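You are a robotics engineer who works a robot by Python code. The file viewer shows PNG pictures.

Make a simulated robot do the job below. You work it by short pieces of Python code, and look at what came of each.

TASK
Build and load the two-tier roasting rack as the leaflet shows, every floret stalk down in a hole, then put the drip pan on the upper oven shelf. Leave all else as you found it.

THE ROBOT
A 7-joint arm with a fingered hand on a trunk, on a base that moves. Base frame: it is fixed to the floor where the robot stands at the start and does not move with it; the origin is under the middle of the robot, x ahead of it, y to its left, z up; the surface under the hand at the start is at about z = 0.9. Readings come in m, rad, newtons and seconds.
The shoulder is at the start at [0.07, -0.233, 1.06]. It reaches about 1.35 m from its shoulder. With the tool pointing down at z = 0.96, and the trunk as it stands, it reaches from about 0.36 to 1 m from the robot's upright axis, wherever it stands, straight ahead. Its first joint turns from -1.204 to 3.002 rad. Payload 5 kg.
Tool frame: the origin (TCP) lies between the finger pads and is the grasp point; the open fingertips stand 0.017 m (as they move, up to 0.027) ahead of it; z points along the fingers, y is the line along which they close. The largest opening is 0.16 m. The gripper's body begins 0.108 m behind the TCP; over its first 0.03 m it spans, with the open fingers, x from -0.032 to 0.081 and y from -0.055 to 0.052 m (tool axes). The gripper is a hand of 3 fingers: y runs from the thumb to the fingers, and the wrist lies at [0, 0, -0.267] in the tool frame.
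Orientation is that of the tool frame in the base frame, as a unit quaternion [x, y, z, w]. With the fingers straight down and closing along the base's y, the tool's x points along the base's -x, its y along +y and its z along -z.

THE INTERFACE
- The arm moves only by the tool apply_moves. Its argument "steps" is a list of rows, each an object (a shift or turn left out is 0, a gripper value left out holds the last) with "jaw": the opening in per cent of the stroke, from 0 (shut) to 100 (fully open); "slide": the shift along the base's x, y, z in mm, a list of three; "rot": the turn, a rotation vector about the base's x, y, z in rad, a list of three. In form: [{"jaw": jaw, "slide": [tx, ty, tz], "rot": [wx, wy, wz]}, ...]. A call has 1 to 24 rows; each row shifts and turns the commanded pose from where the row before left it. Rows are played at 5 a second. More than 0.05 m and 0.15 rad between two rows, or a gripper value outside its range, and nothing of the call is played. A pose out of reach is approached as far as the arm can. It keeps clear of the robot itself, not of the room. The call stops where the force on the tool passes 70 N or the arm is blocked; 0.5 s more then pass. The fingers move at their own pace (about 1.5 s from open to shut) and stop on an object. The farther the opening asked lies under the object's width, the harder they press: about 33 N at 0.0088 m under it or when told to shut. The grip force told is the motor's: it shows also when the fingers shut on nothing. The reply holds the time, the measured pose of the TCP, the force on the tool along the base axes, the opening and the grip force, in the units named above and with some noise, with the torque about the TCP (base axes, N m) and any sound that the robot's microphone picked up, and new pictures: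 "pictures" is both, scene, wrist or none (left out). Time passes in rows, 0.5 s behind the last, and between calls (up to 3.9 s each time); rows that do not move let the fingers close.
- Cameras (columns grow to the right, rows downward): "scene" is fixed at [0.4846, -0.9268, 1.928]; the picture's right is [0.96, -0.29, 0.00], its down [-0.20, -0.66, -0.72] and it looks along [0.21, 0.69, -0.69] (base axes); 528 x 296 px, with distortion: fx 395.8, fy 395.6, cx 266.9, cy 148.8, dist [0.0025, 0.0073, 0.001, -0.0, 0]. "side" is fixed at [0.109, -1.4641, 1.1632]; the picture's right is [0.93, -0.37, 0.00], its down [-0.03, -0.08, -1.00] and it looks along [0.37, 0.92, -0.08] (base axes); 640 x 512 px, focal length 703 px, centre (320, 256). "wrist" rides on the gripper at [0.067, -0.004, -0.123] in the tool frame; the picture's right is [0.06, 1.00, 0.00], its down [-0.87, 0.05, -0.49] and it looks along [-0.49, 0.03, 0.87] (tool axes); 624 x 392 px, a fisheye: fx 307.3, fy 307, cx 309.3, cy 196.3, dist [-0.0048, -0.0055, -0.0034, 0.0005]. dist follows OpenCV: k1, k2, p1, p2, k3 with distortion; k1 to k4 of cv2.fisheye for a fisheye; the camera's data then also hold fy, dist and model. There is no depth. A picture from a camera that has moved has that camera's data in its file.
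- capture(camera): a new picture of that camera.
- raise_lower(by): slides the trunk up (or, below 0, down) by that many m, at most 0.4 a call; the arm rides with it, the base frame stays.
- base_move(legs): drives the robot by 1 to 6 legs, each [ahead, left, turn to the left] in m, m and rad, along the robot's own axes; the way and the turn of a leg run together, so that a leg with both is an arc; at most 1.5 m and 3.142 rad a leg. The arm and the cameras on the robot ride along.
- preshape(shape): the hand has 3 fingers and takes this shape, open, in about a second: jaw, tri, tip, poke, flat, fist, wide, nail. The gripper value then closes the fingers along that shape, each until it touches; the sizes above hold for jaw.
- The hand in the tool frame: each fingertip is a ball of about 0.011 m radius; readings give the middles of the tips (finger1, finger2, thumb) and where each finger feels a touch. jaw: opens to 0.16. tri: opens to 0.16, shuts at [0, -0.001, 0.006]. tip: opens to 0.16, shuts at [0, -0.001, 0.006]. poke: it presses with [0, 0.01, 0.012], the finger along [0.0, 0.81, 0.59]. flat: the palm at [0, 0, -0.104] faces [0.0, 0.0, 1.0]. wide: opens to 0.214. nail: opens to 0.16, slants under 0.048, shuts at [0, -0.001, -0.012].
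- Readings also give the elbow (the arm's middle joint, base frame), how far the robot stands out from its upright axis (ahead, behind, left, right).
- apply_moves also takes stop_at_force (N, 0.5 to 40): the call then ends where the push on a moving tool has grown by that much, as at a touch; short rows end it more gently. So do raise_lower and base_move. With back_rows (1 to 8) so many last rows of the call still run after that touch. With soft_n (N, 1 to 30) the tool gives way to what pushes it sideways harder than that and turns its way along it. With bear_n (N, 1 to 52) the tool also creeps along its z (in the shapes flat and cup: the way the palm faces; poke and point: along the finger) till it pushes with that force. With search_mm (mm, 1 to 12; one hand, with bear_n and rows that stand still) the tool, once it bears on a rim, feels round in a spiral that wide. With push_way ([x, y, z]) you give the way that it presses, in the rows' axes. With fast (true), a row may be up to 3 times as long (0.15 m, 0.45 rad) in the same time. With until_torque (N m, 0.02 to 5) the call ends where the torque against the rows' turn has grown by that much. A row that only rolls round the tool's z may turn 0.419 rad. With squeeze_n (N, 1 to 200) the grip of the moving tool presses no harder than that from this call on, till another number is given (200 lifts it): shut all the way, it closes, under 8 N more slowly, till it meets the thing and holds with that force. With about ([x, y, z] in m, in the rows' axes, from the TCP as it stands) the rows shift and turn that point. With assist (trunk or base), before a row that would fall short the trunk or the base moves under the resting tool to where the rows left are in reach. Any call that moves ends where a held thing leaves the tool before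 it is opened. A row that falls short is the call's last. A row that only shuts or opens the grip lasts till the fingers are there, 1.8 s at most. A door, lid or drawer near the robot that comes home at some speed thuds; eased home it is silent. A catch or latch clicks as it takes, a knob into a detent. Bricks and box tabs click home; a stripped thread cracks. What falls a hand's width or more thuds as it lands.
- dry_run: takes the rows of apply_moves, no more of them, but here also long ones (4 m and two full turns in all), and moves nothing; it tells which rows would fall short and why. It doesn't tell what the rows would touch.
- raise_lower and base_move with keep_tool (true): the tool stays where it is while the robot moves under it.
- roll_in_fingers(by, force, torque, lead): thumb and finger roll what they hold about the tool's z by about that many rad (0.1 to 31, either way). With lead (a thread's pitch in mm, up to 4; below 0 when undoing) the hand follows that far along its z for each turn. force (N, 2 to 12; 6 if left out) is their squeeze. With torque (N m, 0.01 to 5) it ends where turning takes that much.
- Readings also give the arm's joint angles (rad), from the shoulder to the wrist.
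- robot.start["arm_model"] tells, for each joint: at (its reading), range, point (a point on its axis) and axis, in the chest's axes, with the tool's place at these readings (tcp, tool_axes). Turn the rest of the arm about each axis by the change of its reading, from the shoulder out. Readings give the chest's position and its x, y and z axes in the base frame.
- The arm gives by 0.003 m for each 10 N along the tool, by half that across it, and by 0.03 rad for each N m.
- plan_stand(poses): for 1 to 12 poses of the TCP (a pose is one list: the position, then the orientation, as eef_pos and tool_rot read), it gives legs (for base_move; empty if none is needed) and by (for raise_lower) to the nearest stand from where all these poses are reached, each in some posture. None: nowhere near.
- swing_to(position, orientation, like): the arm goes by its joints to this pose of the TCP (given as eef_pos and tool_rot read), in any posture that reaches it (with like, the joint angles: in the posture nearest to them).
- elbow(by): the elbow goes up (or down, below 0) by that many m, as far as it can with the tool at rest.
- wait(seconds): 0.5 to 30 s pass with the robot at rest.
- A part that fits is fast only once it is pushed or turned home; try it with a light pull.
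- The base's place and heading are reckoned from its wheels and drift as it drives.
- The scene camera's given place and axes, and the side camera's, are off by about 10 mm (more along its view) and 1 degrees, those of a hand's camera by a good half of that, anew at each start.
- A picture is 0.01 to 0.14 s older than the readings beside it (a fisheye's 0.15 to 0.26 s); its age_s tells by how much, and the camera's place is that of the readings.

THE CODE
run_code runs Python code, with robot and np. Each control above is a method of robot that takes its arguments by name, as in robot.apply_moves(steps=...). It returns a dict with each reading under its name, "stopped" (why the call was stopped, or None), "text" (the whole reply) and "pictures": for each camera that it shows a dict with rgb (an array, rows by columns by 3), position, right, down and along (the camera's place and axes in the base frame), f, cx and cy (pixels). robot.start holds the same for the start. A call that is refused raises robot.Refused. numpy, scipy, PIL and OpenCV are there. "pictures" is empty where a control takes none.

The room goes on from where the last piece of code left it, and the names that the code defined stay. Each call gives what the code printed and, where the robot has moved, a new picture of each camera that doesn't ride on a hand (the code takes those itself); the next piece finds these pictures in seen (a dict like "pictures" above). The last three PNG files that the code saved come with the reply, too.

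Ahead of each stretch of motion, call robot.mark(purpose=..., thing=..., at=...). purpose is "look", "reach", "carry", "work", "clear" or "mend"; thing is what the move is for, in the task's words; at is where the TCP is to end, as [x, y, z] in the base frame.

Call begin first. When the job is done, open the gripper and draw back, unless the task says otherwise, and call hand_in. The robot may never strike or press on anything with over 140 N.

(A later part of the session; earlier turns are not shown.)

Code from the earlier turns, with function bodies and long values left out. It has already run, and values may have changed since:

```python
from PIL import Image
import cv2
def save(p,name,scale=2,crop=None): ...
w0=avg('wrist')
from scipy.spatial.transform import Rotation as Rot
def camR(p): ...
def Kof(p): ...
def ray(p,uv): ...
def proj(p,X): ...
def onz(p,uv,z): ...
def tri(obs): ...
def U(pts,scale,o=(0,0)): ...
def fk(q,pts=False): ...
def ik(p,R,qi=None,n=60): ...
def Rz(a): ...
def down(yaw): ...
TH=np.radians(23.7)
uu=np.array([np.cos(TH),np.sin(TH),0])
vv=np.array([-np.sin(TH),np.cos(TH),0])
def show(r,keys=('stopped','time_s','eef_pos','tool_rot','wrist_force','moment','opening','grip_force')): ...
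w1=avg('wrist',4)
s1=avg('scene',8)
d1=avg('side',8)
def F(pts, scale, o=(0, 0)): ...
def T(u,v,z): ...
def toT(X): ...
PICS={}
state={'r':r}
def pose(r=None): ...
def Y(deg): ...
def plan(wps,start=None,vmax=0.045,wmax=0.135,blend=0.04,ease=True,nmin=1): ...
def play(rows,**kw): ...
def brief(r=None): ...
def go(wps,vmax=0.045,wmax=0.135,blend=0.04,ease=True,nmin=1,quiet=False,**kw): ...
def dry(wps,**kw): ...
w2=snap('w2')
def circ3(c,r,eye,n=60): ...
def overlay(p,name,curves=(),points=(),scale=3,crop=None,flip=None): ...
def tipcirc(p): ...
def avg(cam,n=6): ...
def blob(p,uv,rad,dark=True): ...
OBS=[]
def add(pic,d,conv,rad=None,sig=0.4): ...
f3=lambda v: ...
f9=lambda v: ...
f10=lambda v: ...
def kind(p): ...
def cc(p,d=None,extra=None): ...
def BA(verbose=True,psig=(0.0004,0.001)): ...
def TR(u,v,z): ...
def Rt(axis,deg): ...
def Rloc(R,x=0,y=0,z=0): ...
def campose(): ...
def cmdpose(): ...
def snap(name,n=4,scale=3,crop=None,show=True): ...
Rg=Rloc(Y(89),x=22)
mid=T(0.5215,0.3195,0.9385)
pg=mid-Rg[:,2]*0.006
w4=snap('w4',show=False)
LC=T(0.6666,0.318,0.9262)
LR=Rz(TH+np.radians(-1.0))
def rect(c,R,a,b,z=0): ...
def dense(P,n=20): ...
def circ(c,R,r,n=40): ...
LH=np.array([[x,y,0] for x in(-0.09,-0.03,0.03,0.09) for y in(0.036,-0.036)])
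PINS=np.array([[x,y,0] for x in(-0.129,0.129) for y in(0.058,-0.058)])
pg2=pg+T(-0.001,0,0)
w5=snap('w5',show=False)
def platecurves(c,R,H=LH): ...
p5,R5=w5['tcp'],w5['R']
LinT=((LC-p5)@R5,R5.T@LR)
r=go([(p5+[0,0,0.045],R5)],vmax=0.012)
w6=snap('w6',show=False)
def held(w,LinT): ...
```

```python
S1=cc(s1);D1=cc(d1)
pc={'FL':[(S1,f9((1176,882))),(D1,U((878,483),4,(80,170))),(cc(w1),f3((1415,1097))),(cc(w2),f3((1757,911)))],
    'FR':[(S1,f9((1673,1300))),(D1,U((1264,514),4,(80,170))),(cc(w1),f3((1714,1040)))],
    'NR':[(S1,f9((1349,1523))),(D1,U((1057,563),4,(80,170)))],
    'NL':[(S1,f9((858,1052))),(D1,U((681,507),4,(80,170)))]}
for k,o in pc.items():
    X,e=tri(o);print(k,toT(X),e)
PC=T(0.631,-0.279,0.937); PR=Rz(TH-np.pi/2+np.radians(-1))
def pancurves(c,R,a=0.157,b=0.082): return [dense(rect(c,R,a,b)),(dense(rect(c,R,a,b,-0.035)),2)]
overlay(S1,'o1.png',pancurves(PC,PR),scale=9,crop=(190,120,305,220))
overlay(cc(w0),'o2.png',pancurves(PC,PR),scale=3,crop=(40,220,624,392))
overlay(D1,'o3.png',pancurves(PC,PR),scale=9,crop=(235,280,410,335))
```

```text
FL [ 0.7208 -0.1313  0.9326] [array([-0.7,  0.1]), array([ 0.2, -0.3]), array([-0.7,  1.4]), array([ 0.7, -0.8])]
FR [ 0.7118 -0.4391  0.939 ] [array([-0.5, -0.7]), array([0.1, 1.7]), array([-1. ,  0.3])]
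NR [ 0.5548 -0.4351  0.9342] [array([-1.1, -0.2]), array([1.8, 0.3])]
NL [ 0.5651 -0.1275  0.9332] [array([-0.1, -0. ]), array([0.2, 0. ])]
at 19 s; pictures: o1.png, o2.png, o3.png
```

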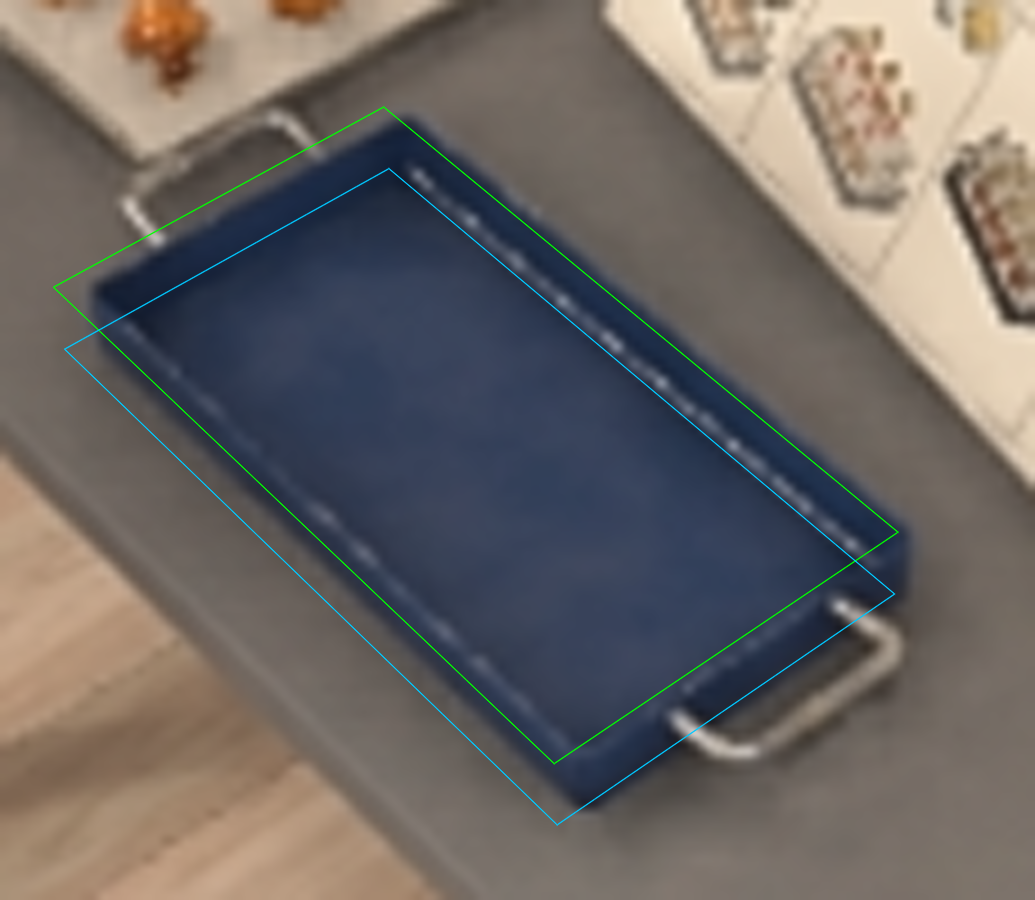

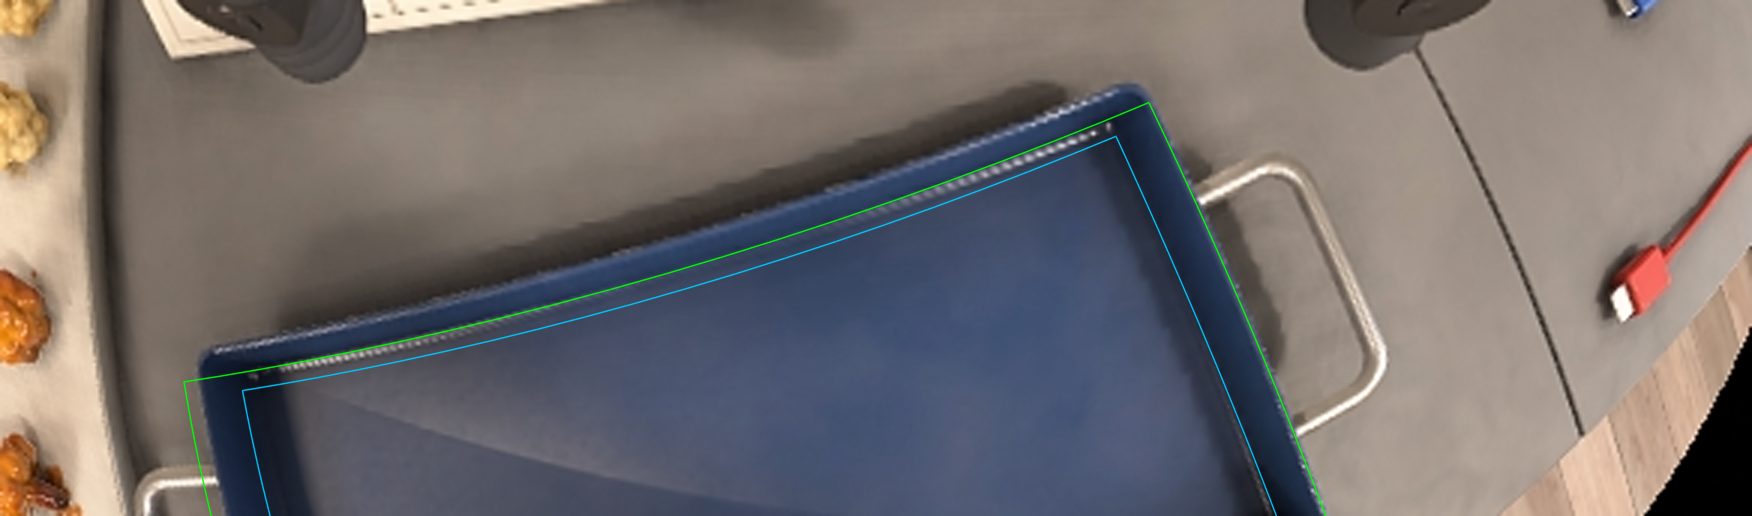

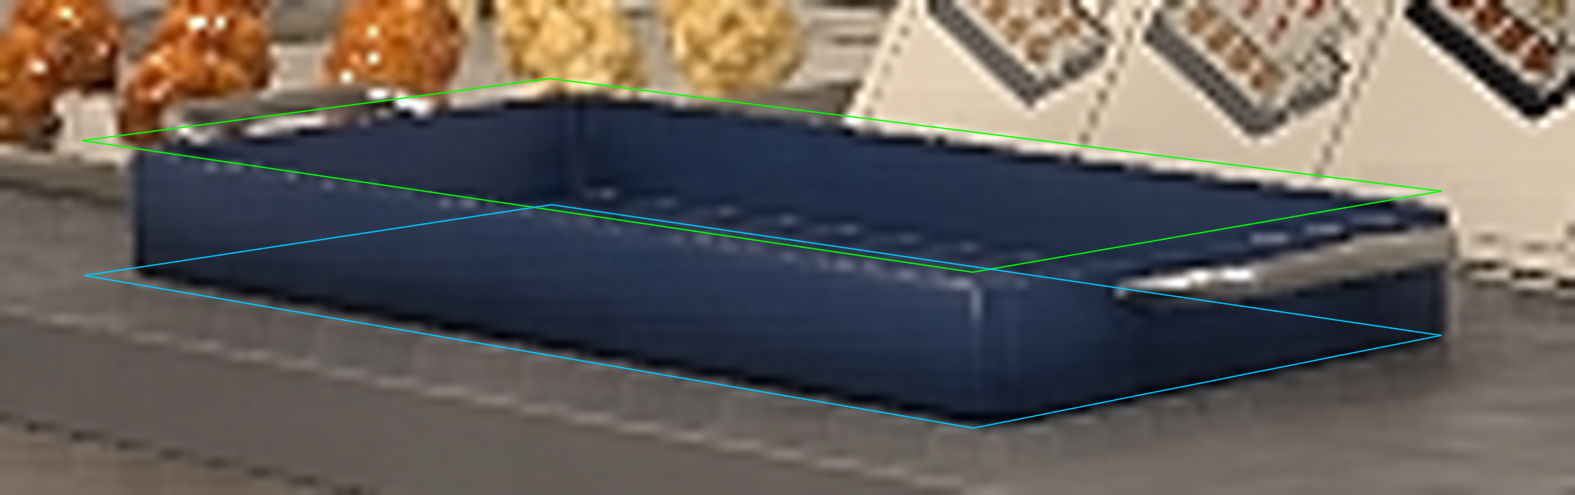

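```python
PC=T(0.639,-0.283,0.933); PR=Rz(TH-np.pi/2+np.radians(-1.6))
# in-hand pose: sagged about 1.3 deg about the tab
def sag(c,R,deg,piv=(-0.1465,0,0.015)):
    R2=Rloc(R,y=deg); return c+R@np.array(piv)-R2@np.array(piv),R2
c_,R_=sag(*held(w6,LinT),1.2); overlay(w6,'o6.png',platecurves(c_,R_),scale=4,crop=(270,90,624,392))
LinT=((c_-w6['tcp'])@w6['R'],w6['R'].T@R_)
def toolfor(c,R,LinT): Rt_=R@LinT[1].T; return c-Rt_@LinT[0],Rt_
pA,RA=toolfor(PC+[0,0,0.047],PR,LinT); p6,R6=w6['tcp'],w6['R']
wps=[(p6+T(0.005,-0.02,0.05),Rt((0,0,1),-3)@R6),(T(0.60,0.06,1.035),Rt((0,0,1),12)@RA),(pA+[0,0,0.03],RA),(pA,RA)]
rows,end=plan(wps,vmax=0.03,wmax=0.09,blend=0.06)
p,R=p6.copy(),R6.copy()
for row in rows:
    p=p+np.array(row['slide'])/1000;R=Rot.from_rotvec(row['rot']).as_matrix()@R
    cs=toT(rect(p+R@LinT[0],R@LinT[1],0.15,0.075,-0.026)); print(toT(p).round(3),cs[0].round(3),cs[3].round(3))
print(len(rows),robot.dry_run(steps=rows[:24])['text'])
```

```text
[0.519 0.313 1.004] [0.818 0.379 0.958] [0.813 0.23  0.957]
[0.522 0.301 1.028] [0.823 0.358 0.982] [0.813 0.208 0.981]
[0.526 0.287 1.039] [0.831 0.324 0.992] [0.811 0.176 0.991]
[0.531 0.272 1.039] [0.838 0.282 0.993] [0.805 0.135 0.992]
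[0.536 0.256 1.038] [0.843 0.239 0.992] [0.797 0.096 0.992]
[0.541 0.24  1.038] [0.845 0.196 0.992] [0.787 0.058 0.991]
[0.546 0.224 1.038] [0.845 0.154 0.992] [0.776 0.021 0.991]
[0.552 0.208 1.038] [0.843 0.112 0.992] [ 0.762 -0.014  0.991]
[0.557 0.192 1.037] [0.839 0.071 0.992] [ 0.747 -0.048  0.991]
[0.562 0.176 1.037] [0.832 0.03  0.992] [ 0.73  -0.08   0.991]
[0.567 0.16  1.037] [ 0.824 -0.009  0.992] [ 0.712 -0.109  0.991]
[0.572 0.145 1.036] [ 0.813 -0.046  0.992] [ 0.693 -0.137  0.991]
[0.577 0.129 1.036] [ 0.8   -0.083  0.992] [ 0.673 -0.162  0.991]
[0.583 0.113 1.036] [ 0.786 -0.117  0.992] [ 0.653 -0.186  0.991]
[0.588 0.097 1.036] [ 0.77  -0.15   0.992] [ 0.631 -0.206  0.991]
[0.593 0.08  1.035] [ 0.754 -0.181  0.991] [ 0.611 -0.226  0.991]
[0.598 0.06  1.035] [ 0.741 -0.212  0.991] [ 0.595 -0.246  0.991]
[0.604 0.038 1.034] [ 0.731 -0.242  0.991] [ 0.583 -0.268  0.99 ]
[0.61  0.012 1.033] [ 0.725 -0.274  0.99 ] [ 0.576 -0.293  0.99 ]
[ 0.616 -0.017  1.032] [ 0.722 -0.305  0.989] [ 0.572 -0.32   0.988]
[ 0.622 -0.045  1.031] [ 0.719 -0.337  0.987] [ 0.569 -0.347  0.987]
[ 0.628 -0.074  1.03 ] [ 0.716 -0.369  0.986] [ 0.566 -0.374  0.986]
[ 0.634 -0.103  1.029] [ 0.713 -0.4    0.985] [ 0.563 -0.401  0.985]
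[ 0.64  -0.129  1.025] [ 0.71  -0.429  0.982] [ 0.56  -0.425  0.982]
[ 0.641 -0.135  1.008] [ 0.71  -0.435  0.964] [ 0.56  -0.43   0.964]
[ 0.641 -0.135  0.997] [ 0.71  -0.435  0.954] [ 0.56  -0.43   0.954]
26 every row is in reach
fingertips at the last pose, as now bent (base frame): [[0.621, 0.141, 1.014], [0.649, 0.153, 1.014], [0.643, 0.127, 1.025]]
at 19 s; pictures: scene, side, o6.png
```

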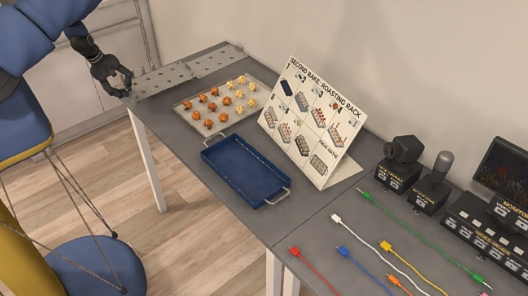

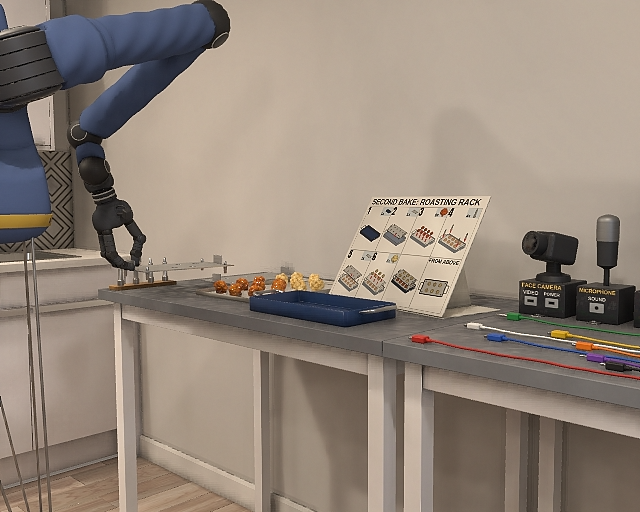

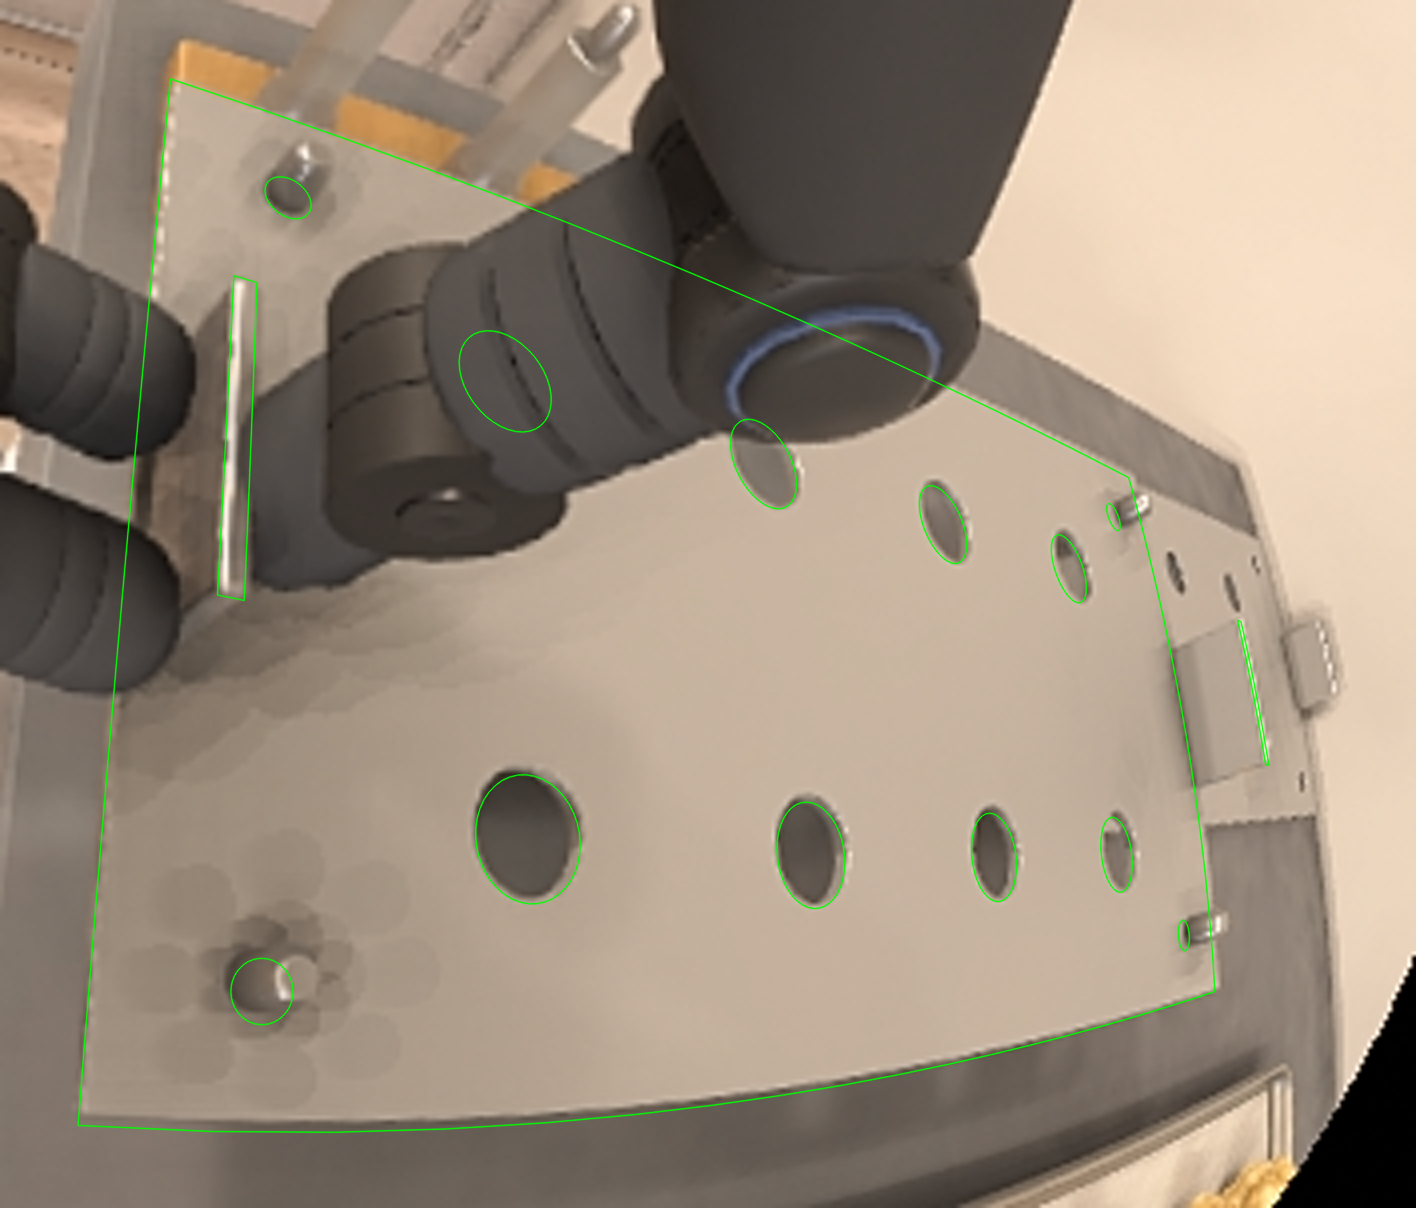

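```python
r=go([(p6+T(0.003,-0.02,0.05),Rt((0,0,1),-3)@R6),(T(0.565,0.10,1.035),Rt((0,0,1),9)@RA)],vmax=0.03,wmax=0.09,blend=0.06)
w7=snap('w7',show=False)
overlay(w7,'o7.png',platecurves(*held(w7,LinT))+pancurves(PC,PR,0.156,0.081))
```

```text
t 23.7 uvz [0.5668 0.1018 1.0327] F [0.4, 0.6, -3.9] M [0.52, 0.36, -0.02] open 0.0021 grip 33.2 q [2.023, 0.187, -2.213, 2.241, -1.262, 0.126, 1.758] 
    ['touch: [[0.0137, 0.0078, 0.0156], [-0.0165, 0.0083, 0.0159], [-0.0002, -0.0048, 0.0022]]', "joints allow a turn about the tool's z of: [1.222, -4.712]"]
    err mm [ 1.8  1.8 -2.3] deg [-0.27  0.11  0.03] rows 19
at 24 s; pictures: scene, side, o7.png
```

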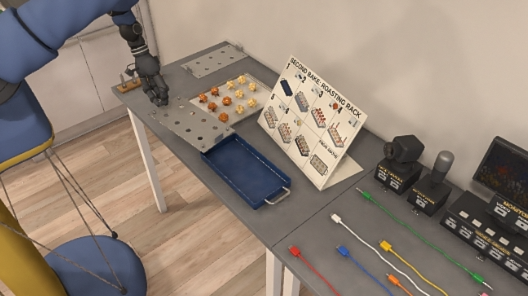

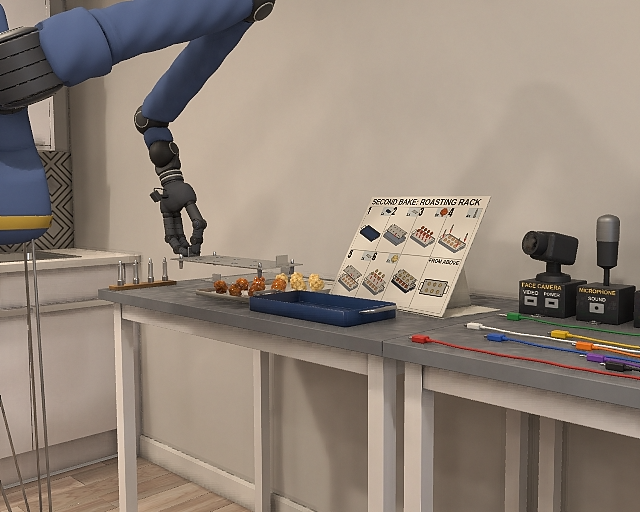

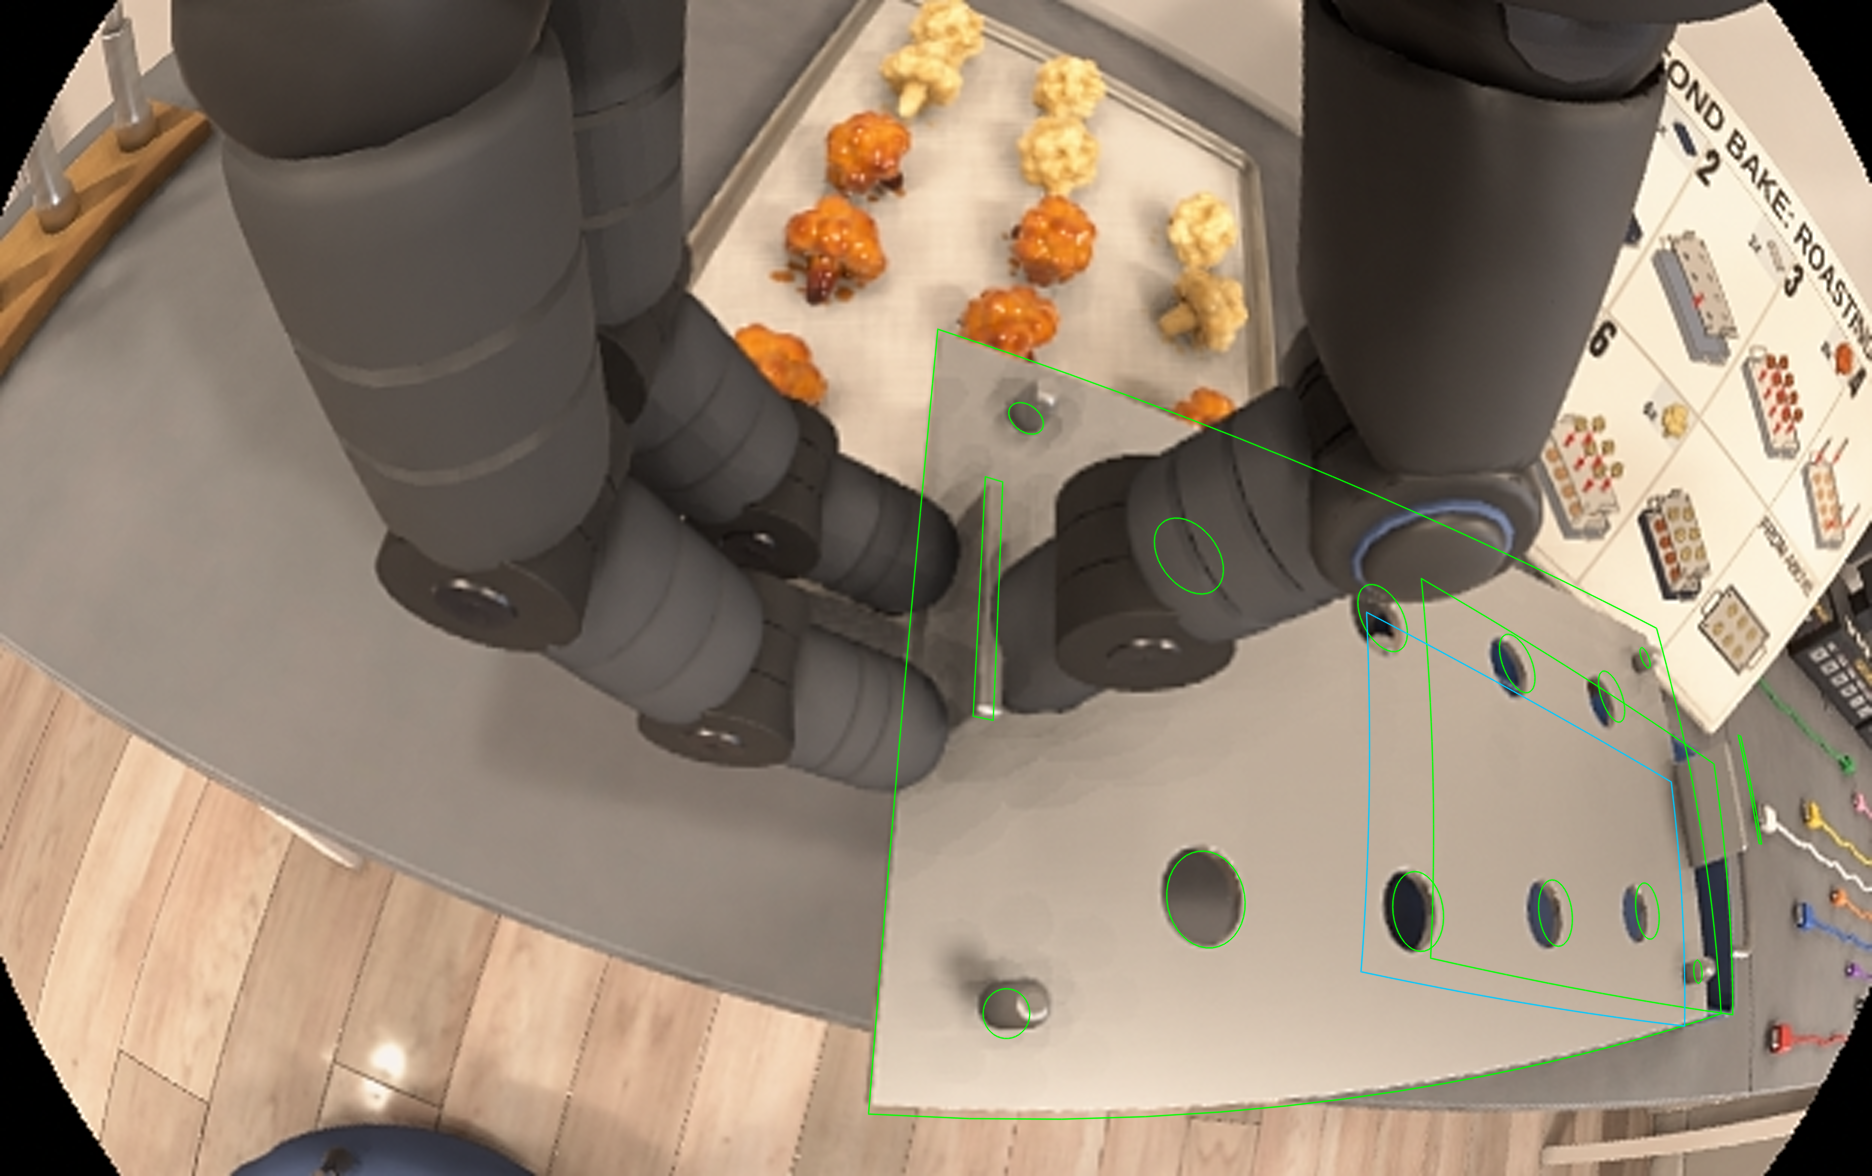

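```python
c_,R_=sag(*held(w7,LinT),1.6); LinT=((c_-w7['tcp'])@w7['R'],w7['R'].T@R_)
pA,RA=toolfor(PC+[0,0,0.04],PR,LinT)
r=go([(pA+[0,0,0.04],RA),(pA,RA)],vmax=0.03,wmax=0.09,blend=0.04)
w8=snap('w8',show=False); s8=cc(avg('scene',6)); d8=cc(avg('side',6))
cs=platecurves(*held(w8,LinT))+[(c if not isinstance(c,tuple) else c[0],1) for c in pancurves(PC,PR,0.156,0.081)[:1]]
overlay(w8,'o7.png',cs); overlay(s8,'o1.png',cs,scale=10,crop=(190,110,310,220)); overlay(d8,'o3.png',cs,scale=9,crop=(235,260,410,335))
```

```text
t 26.9 uvz [ 0.6421 -0.1372  0.9937] F [-0.5, 0.5, -4.0] M [0.49, 0.2, 0.04] open 0.0014 grip 33.2 q [2.04, 0.55, -2.47, 2.117, -1.248, -0.019, 1.422] 
    ['touch: [[0.0148, 0.0079, 0.0164], [-0.0164, 0.0084, 0.016], [-0.0003, -0.0047, 0.0021]]', "joints allow a turn about the tool's z of: [1.571, -4.363]"]
    err mm [ 0.6 -1.9  3.4] deg [ 0.08  0.18 -0.03] rows 11
at 27 s; pictures: scene, side, o7.png, o1.png, o3.png
```

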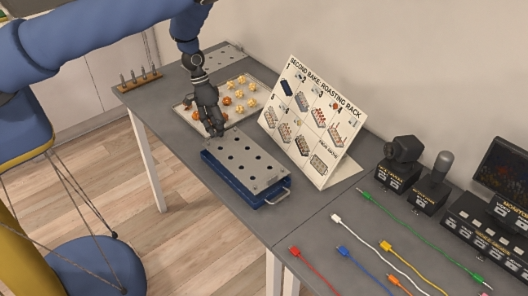

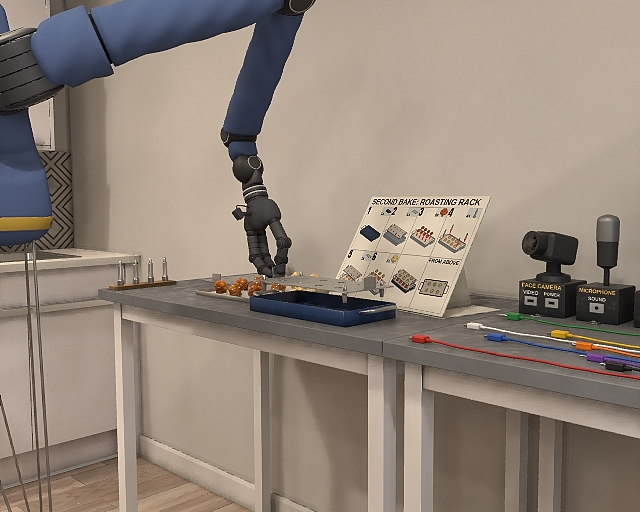

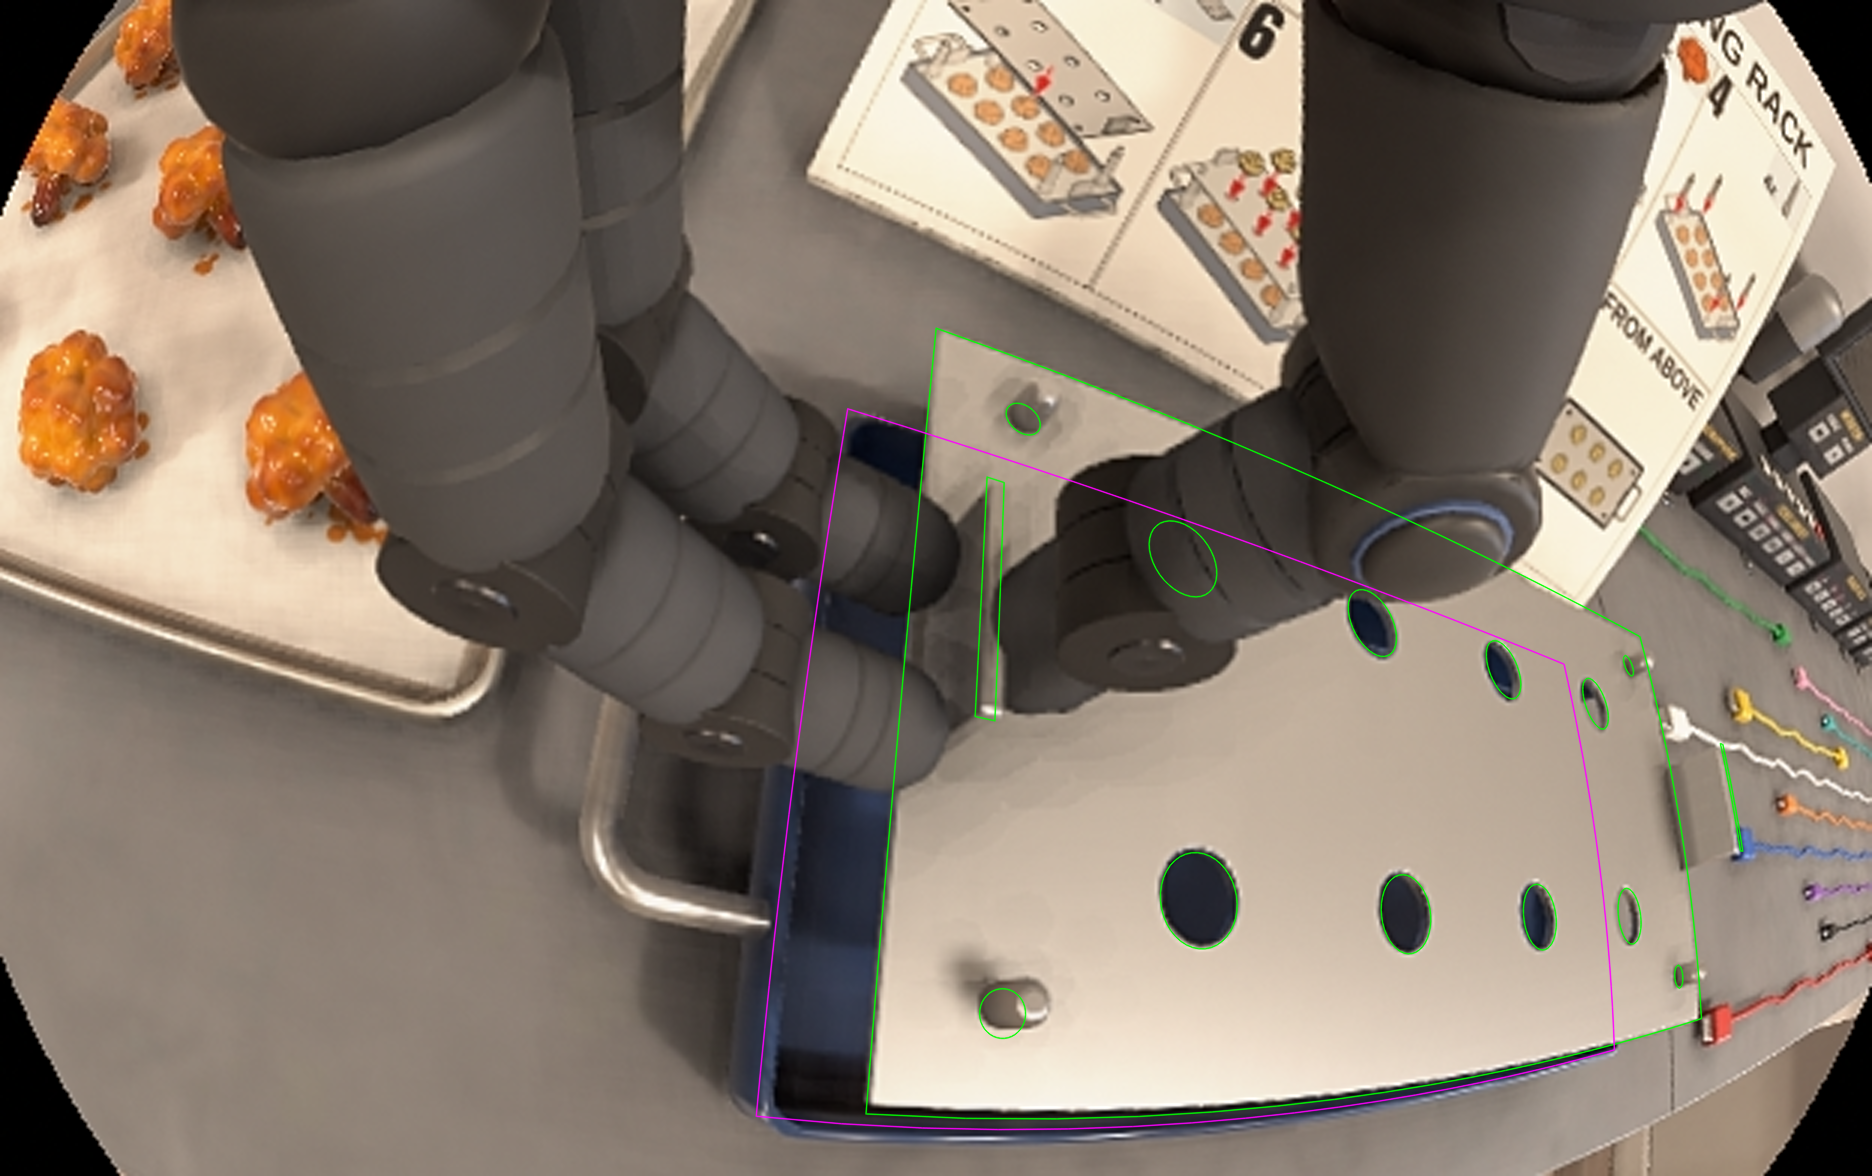

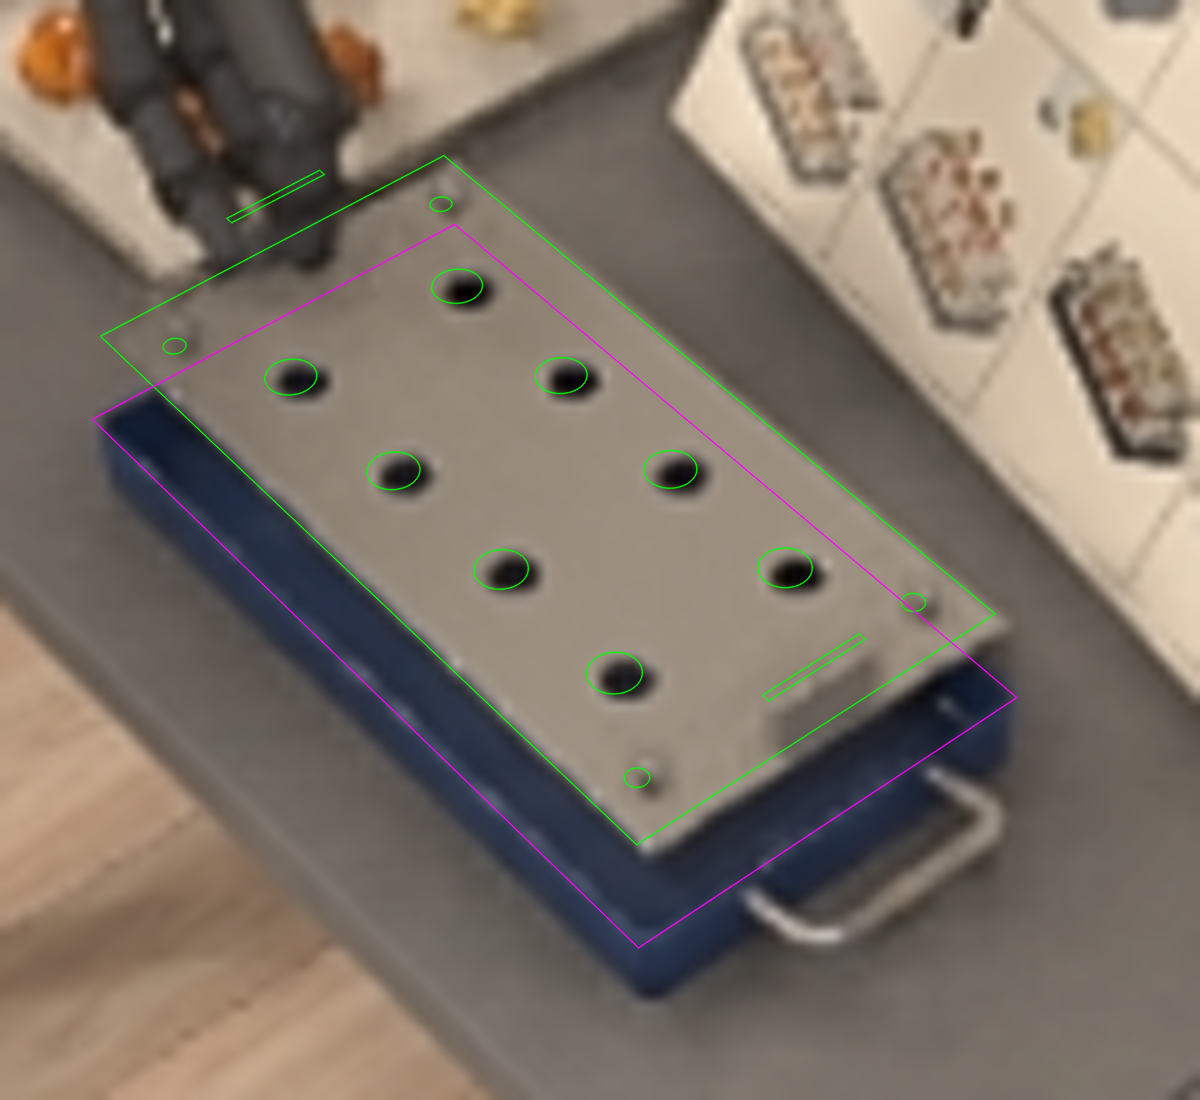

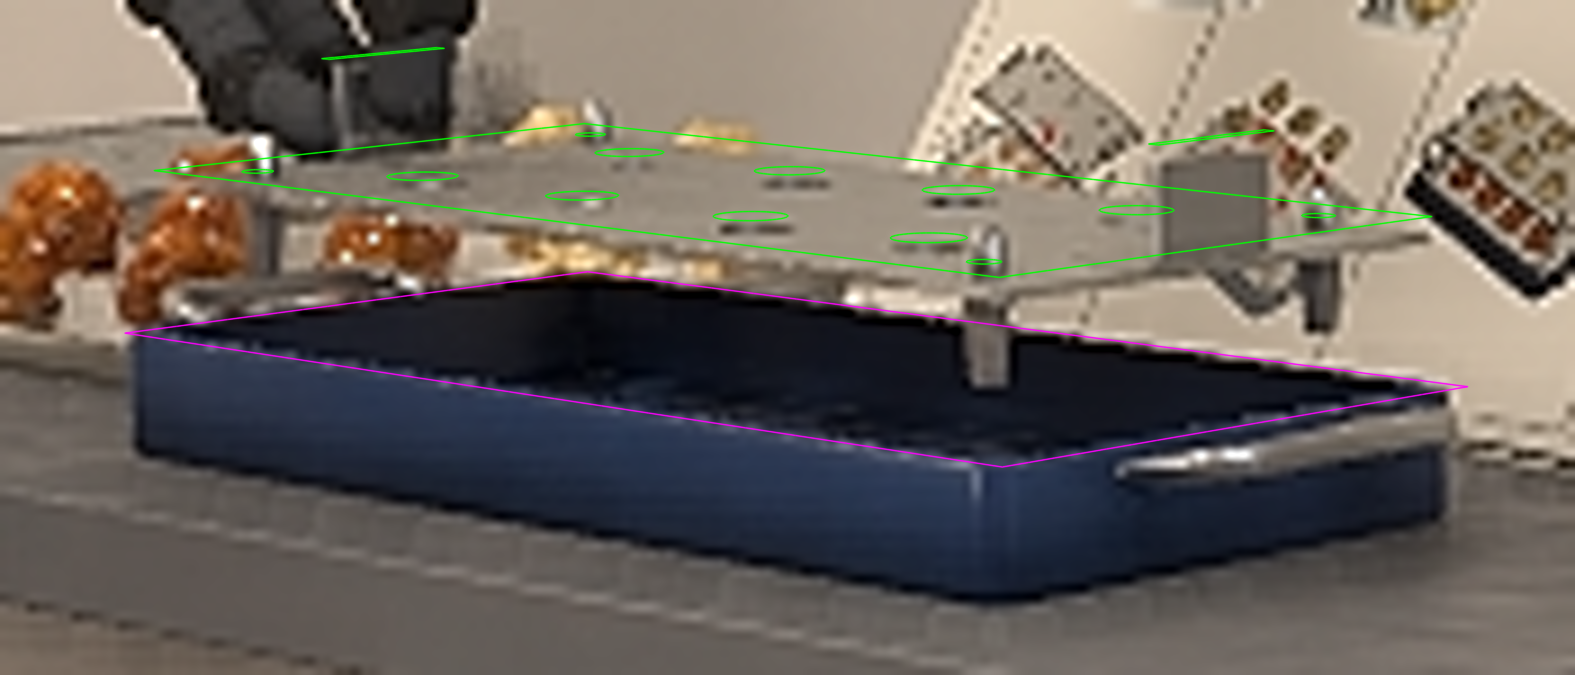

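```python
PICS['s8']={k:v for k,v in s1.items()}; PICS['s8']['rgb']=s8['rgb']; PICS['d8']={k:v for k,v in d1.items()}; PICS['d8']['rgb']=d8['rgb']
c8,R8=held(w8,LinT)
for i,h in enumerate(LH):
    OBS.append(('s8','A%d'%i,blob(s8,proj(s8,c8+R8@h)[0]+[0.7,0.4],5),0.3))
for i,rad in((1,20),(3,16),(5,14),(2,14),(4,12)):
    OBS.append(('w8','A%d'%i,blob(w8,proj(w8,c8+R8@LH[i])[0],rad),0.6))
add('d8',{'ApNL':(262,141),'ApFL':(594,105),'ApNR':(990,232),'ApFR':(1320,192),'AtN':(1161,165),'AtF':(1266,152)},lambda v:U(v,9,(235,260)),None,0.6)
add('w8',{'ApNL':(1036,1003),'ApFL':(1045,398),'ApNR':(1699,974),'ApFR':(1647,661),'AtN':(1739,855),'AtF':(1722,747)},f3,None,1.0)
# add the close views of the standing plate
w4r=PICS['w4']
for k,i,rad in(('L0r',1,20),('L1r',3,16),('L2r',5,14),('L3r',7,13),('L2l',4,12)):
    OBS.append(('w4',k,blob(w4r,proj(w4,LC+LR@LH[i])[0],rad),0.7))
PT=BA(False)
for k,v in PT.items():
    if k[0] in 'AL': print(k,toT(v))
def ortho(p,z,ur,vr,res=0.00025,grid=0.01,name=None,curves=()):
    us=np.arange(ur[1],ur[0],-res);vs=np.arange(vr[1],vr[0],-res)
    V,U_=np.meshgrid(vs,us); X=U_[...,None]*uu+V[...,None]*vv+[0,0,z]
    uv=proj(p,X.reshape(-1,3)).reshape(len(us),len(vs),2).astype(np.float32)
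    im=cv2.remap(np.ascontiguousarray(p['rgb']),uv[...,0],uv[...,1],cv2.INTER_CUBIC)
    for g in np.arange(np.ceil(ur[0]/grid),ur[1]/grid)*grid:
        y=int(round((ur[1]-g)/res)); cv2.line(im,(0,y),(10,y),(255,0,0),1); cv2.putText(im,'%d'%round(g*1000),(12,y+4),0,0.4,(255,0,0),1)
    for g in np.arange(np.ceil(vr[0]/grid),vr[1]/grid)*grid:
        x=int(round((vr[1]-g)/res)); cv2.line(im,(x,0),(x,10),(255,0,0),1); cv2.putText(im,'%d'%round(g*1000),(x-14,22),0,0.35,(255,0,0),1)
    for c in curves:
        t=toT(c); q=np.c_[(vr[1]-t[:,1])/res,(ur[1]-t[:,0])/res]; cv2.polylines(im,[(q*16).astype(np.int32)],False,(0,255,0),1,cv2.LINE_AA,4)
    if name: Image.fromarray(im).save(name)
    return im
for nm,p in(('q0',PICS['w0']),('q1',PICS['w8']),('q2',s1)):
    ortho(cc(p),0.933,(0.54,0.74),(-0.49,-0.08),name=nm+'.png',curves=[rect(PC,PR,0.156,0.081)])
```

```text
{'wrist': array([ 0.0015,  0.0025,  0.0015,  0.004 , -0.0085,  0.0033]), 'scene': array([-0.0083,  0.0002,  0.0017,  0.0048, -0.0165, -0.0121]), 'side': array([-0.0029, -0.0036,  0.0093,  0.004 , -0.0014, -0.0048])} sd [0.0006 0.0005 0.0007 0.0023 0.0033 0.0024] cost 39.24759339708828 316
{'w1': array([ 0.3,  0.2,  0.1,  1.1, -1.3, -0.7]), 'w2': array([-0.5, -0.3,  0. , -1.1,  1.4, -0.2]), 'w3': array([ 0.5,  0.4,  0.2,  0.6, -0.6,  0.7]), 'w4': array([-0.3, -0.2, -0.1, -0.4,  0.4, -0.3]), 'w8': array([-0. , -0. ,  0. , -0. , -0.1,  0. ])}
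A1 [ 0.6062 -0.194   0.9727]
A2 [ 0.6788 -0.2554  0.973 ]
A3 [ 0.6043 -0.2539  0.9726]
A4 [ 0.6747 -0.316   0.9721]
A5 [ 0.6025 -0.3136  0.9726]
ApFL [ 0.7003 -0.1571  0.9827]
ApFR [ 0.6923 -0.416   0.9812]
ApNL [ 0.5855 -0.1543  0.9832]
ApNR [ 0.5765 -0.4135  0.9817]
AtF [ 0.6538 -0.4318  0.9969]
AtN [ 0.6141 -0.433   0.9962]
L0l [0.5774 0.3572 0.9235]
L0r [0.5768 0.285  0.9229]
L1l [0.637  0.3557 0.9249]
L1r [0.6366 0.284  0.9236]
L2l [0.697  0.3549 0.9243]
L2r [0.696  0.2831 0.9242]
L3l [0.7568 0.3539 0.9241]
L3r [0.7557 0.2822 0.9242]
at 27 s; pictures: q0.png, q1.png, q2.png
```

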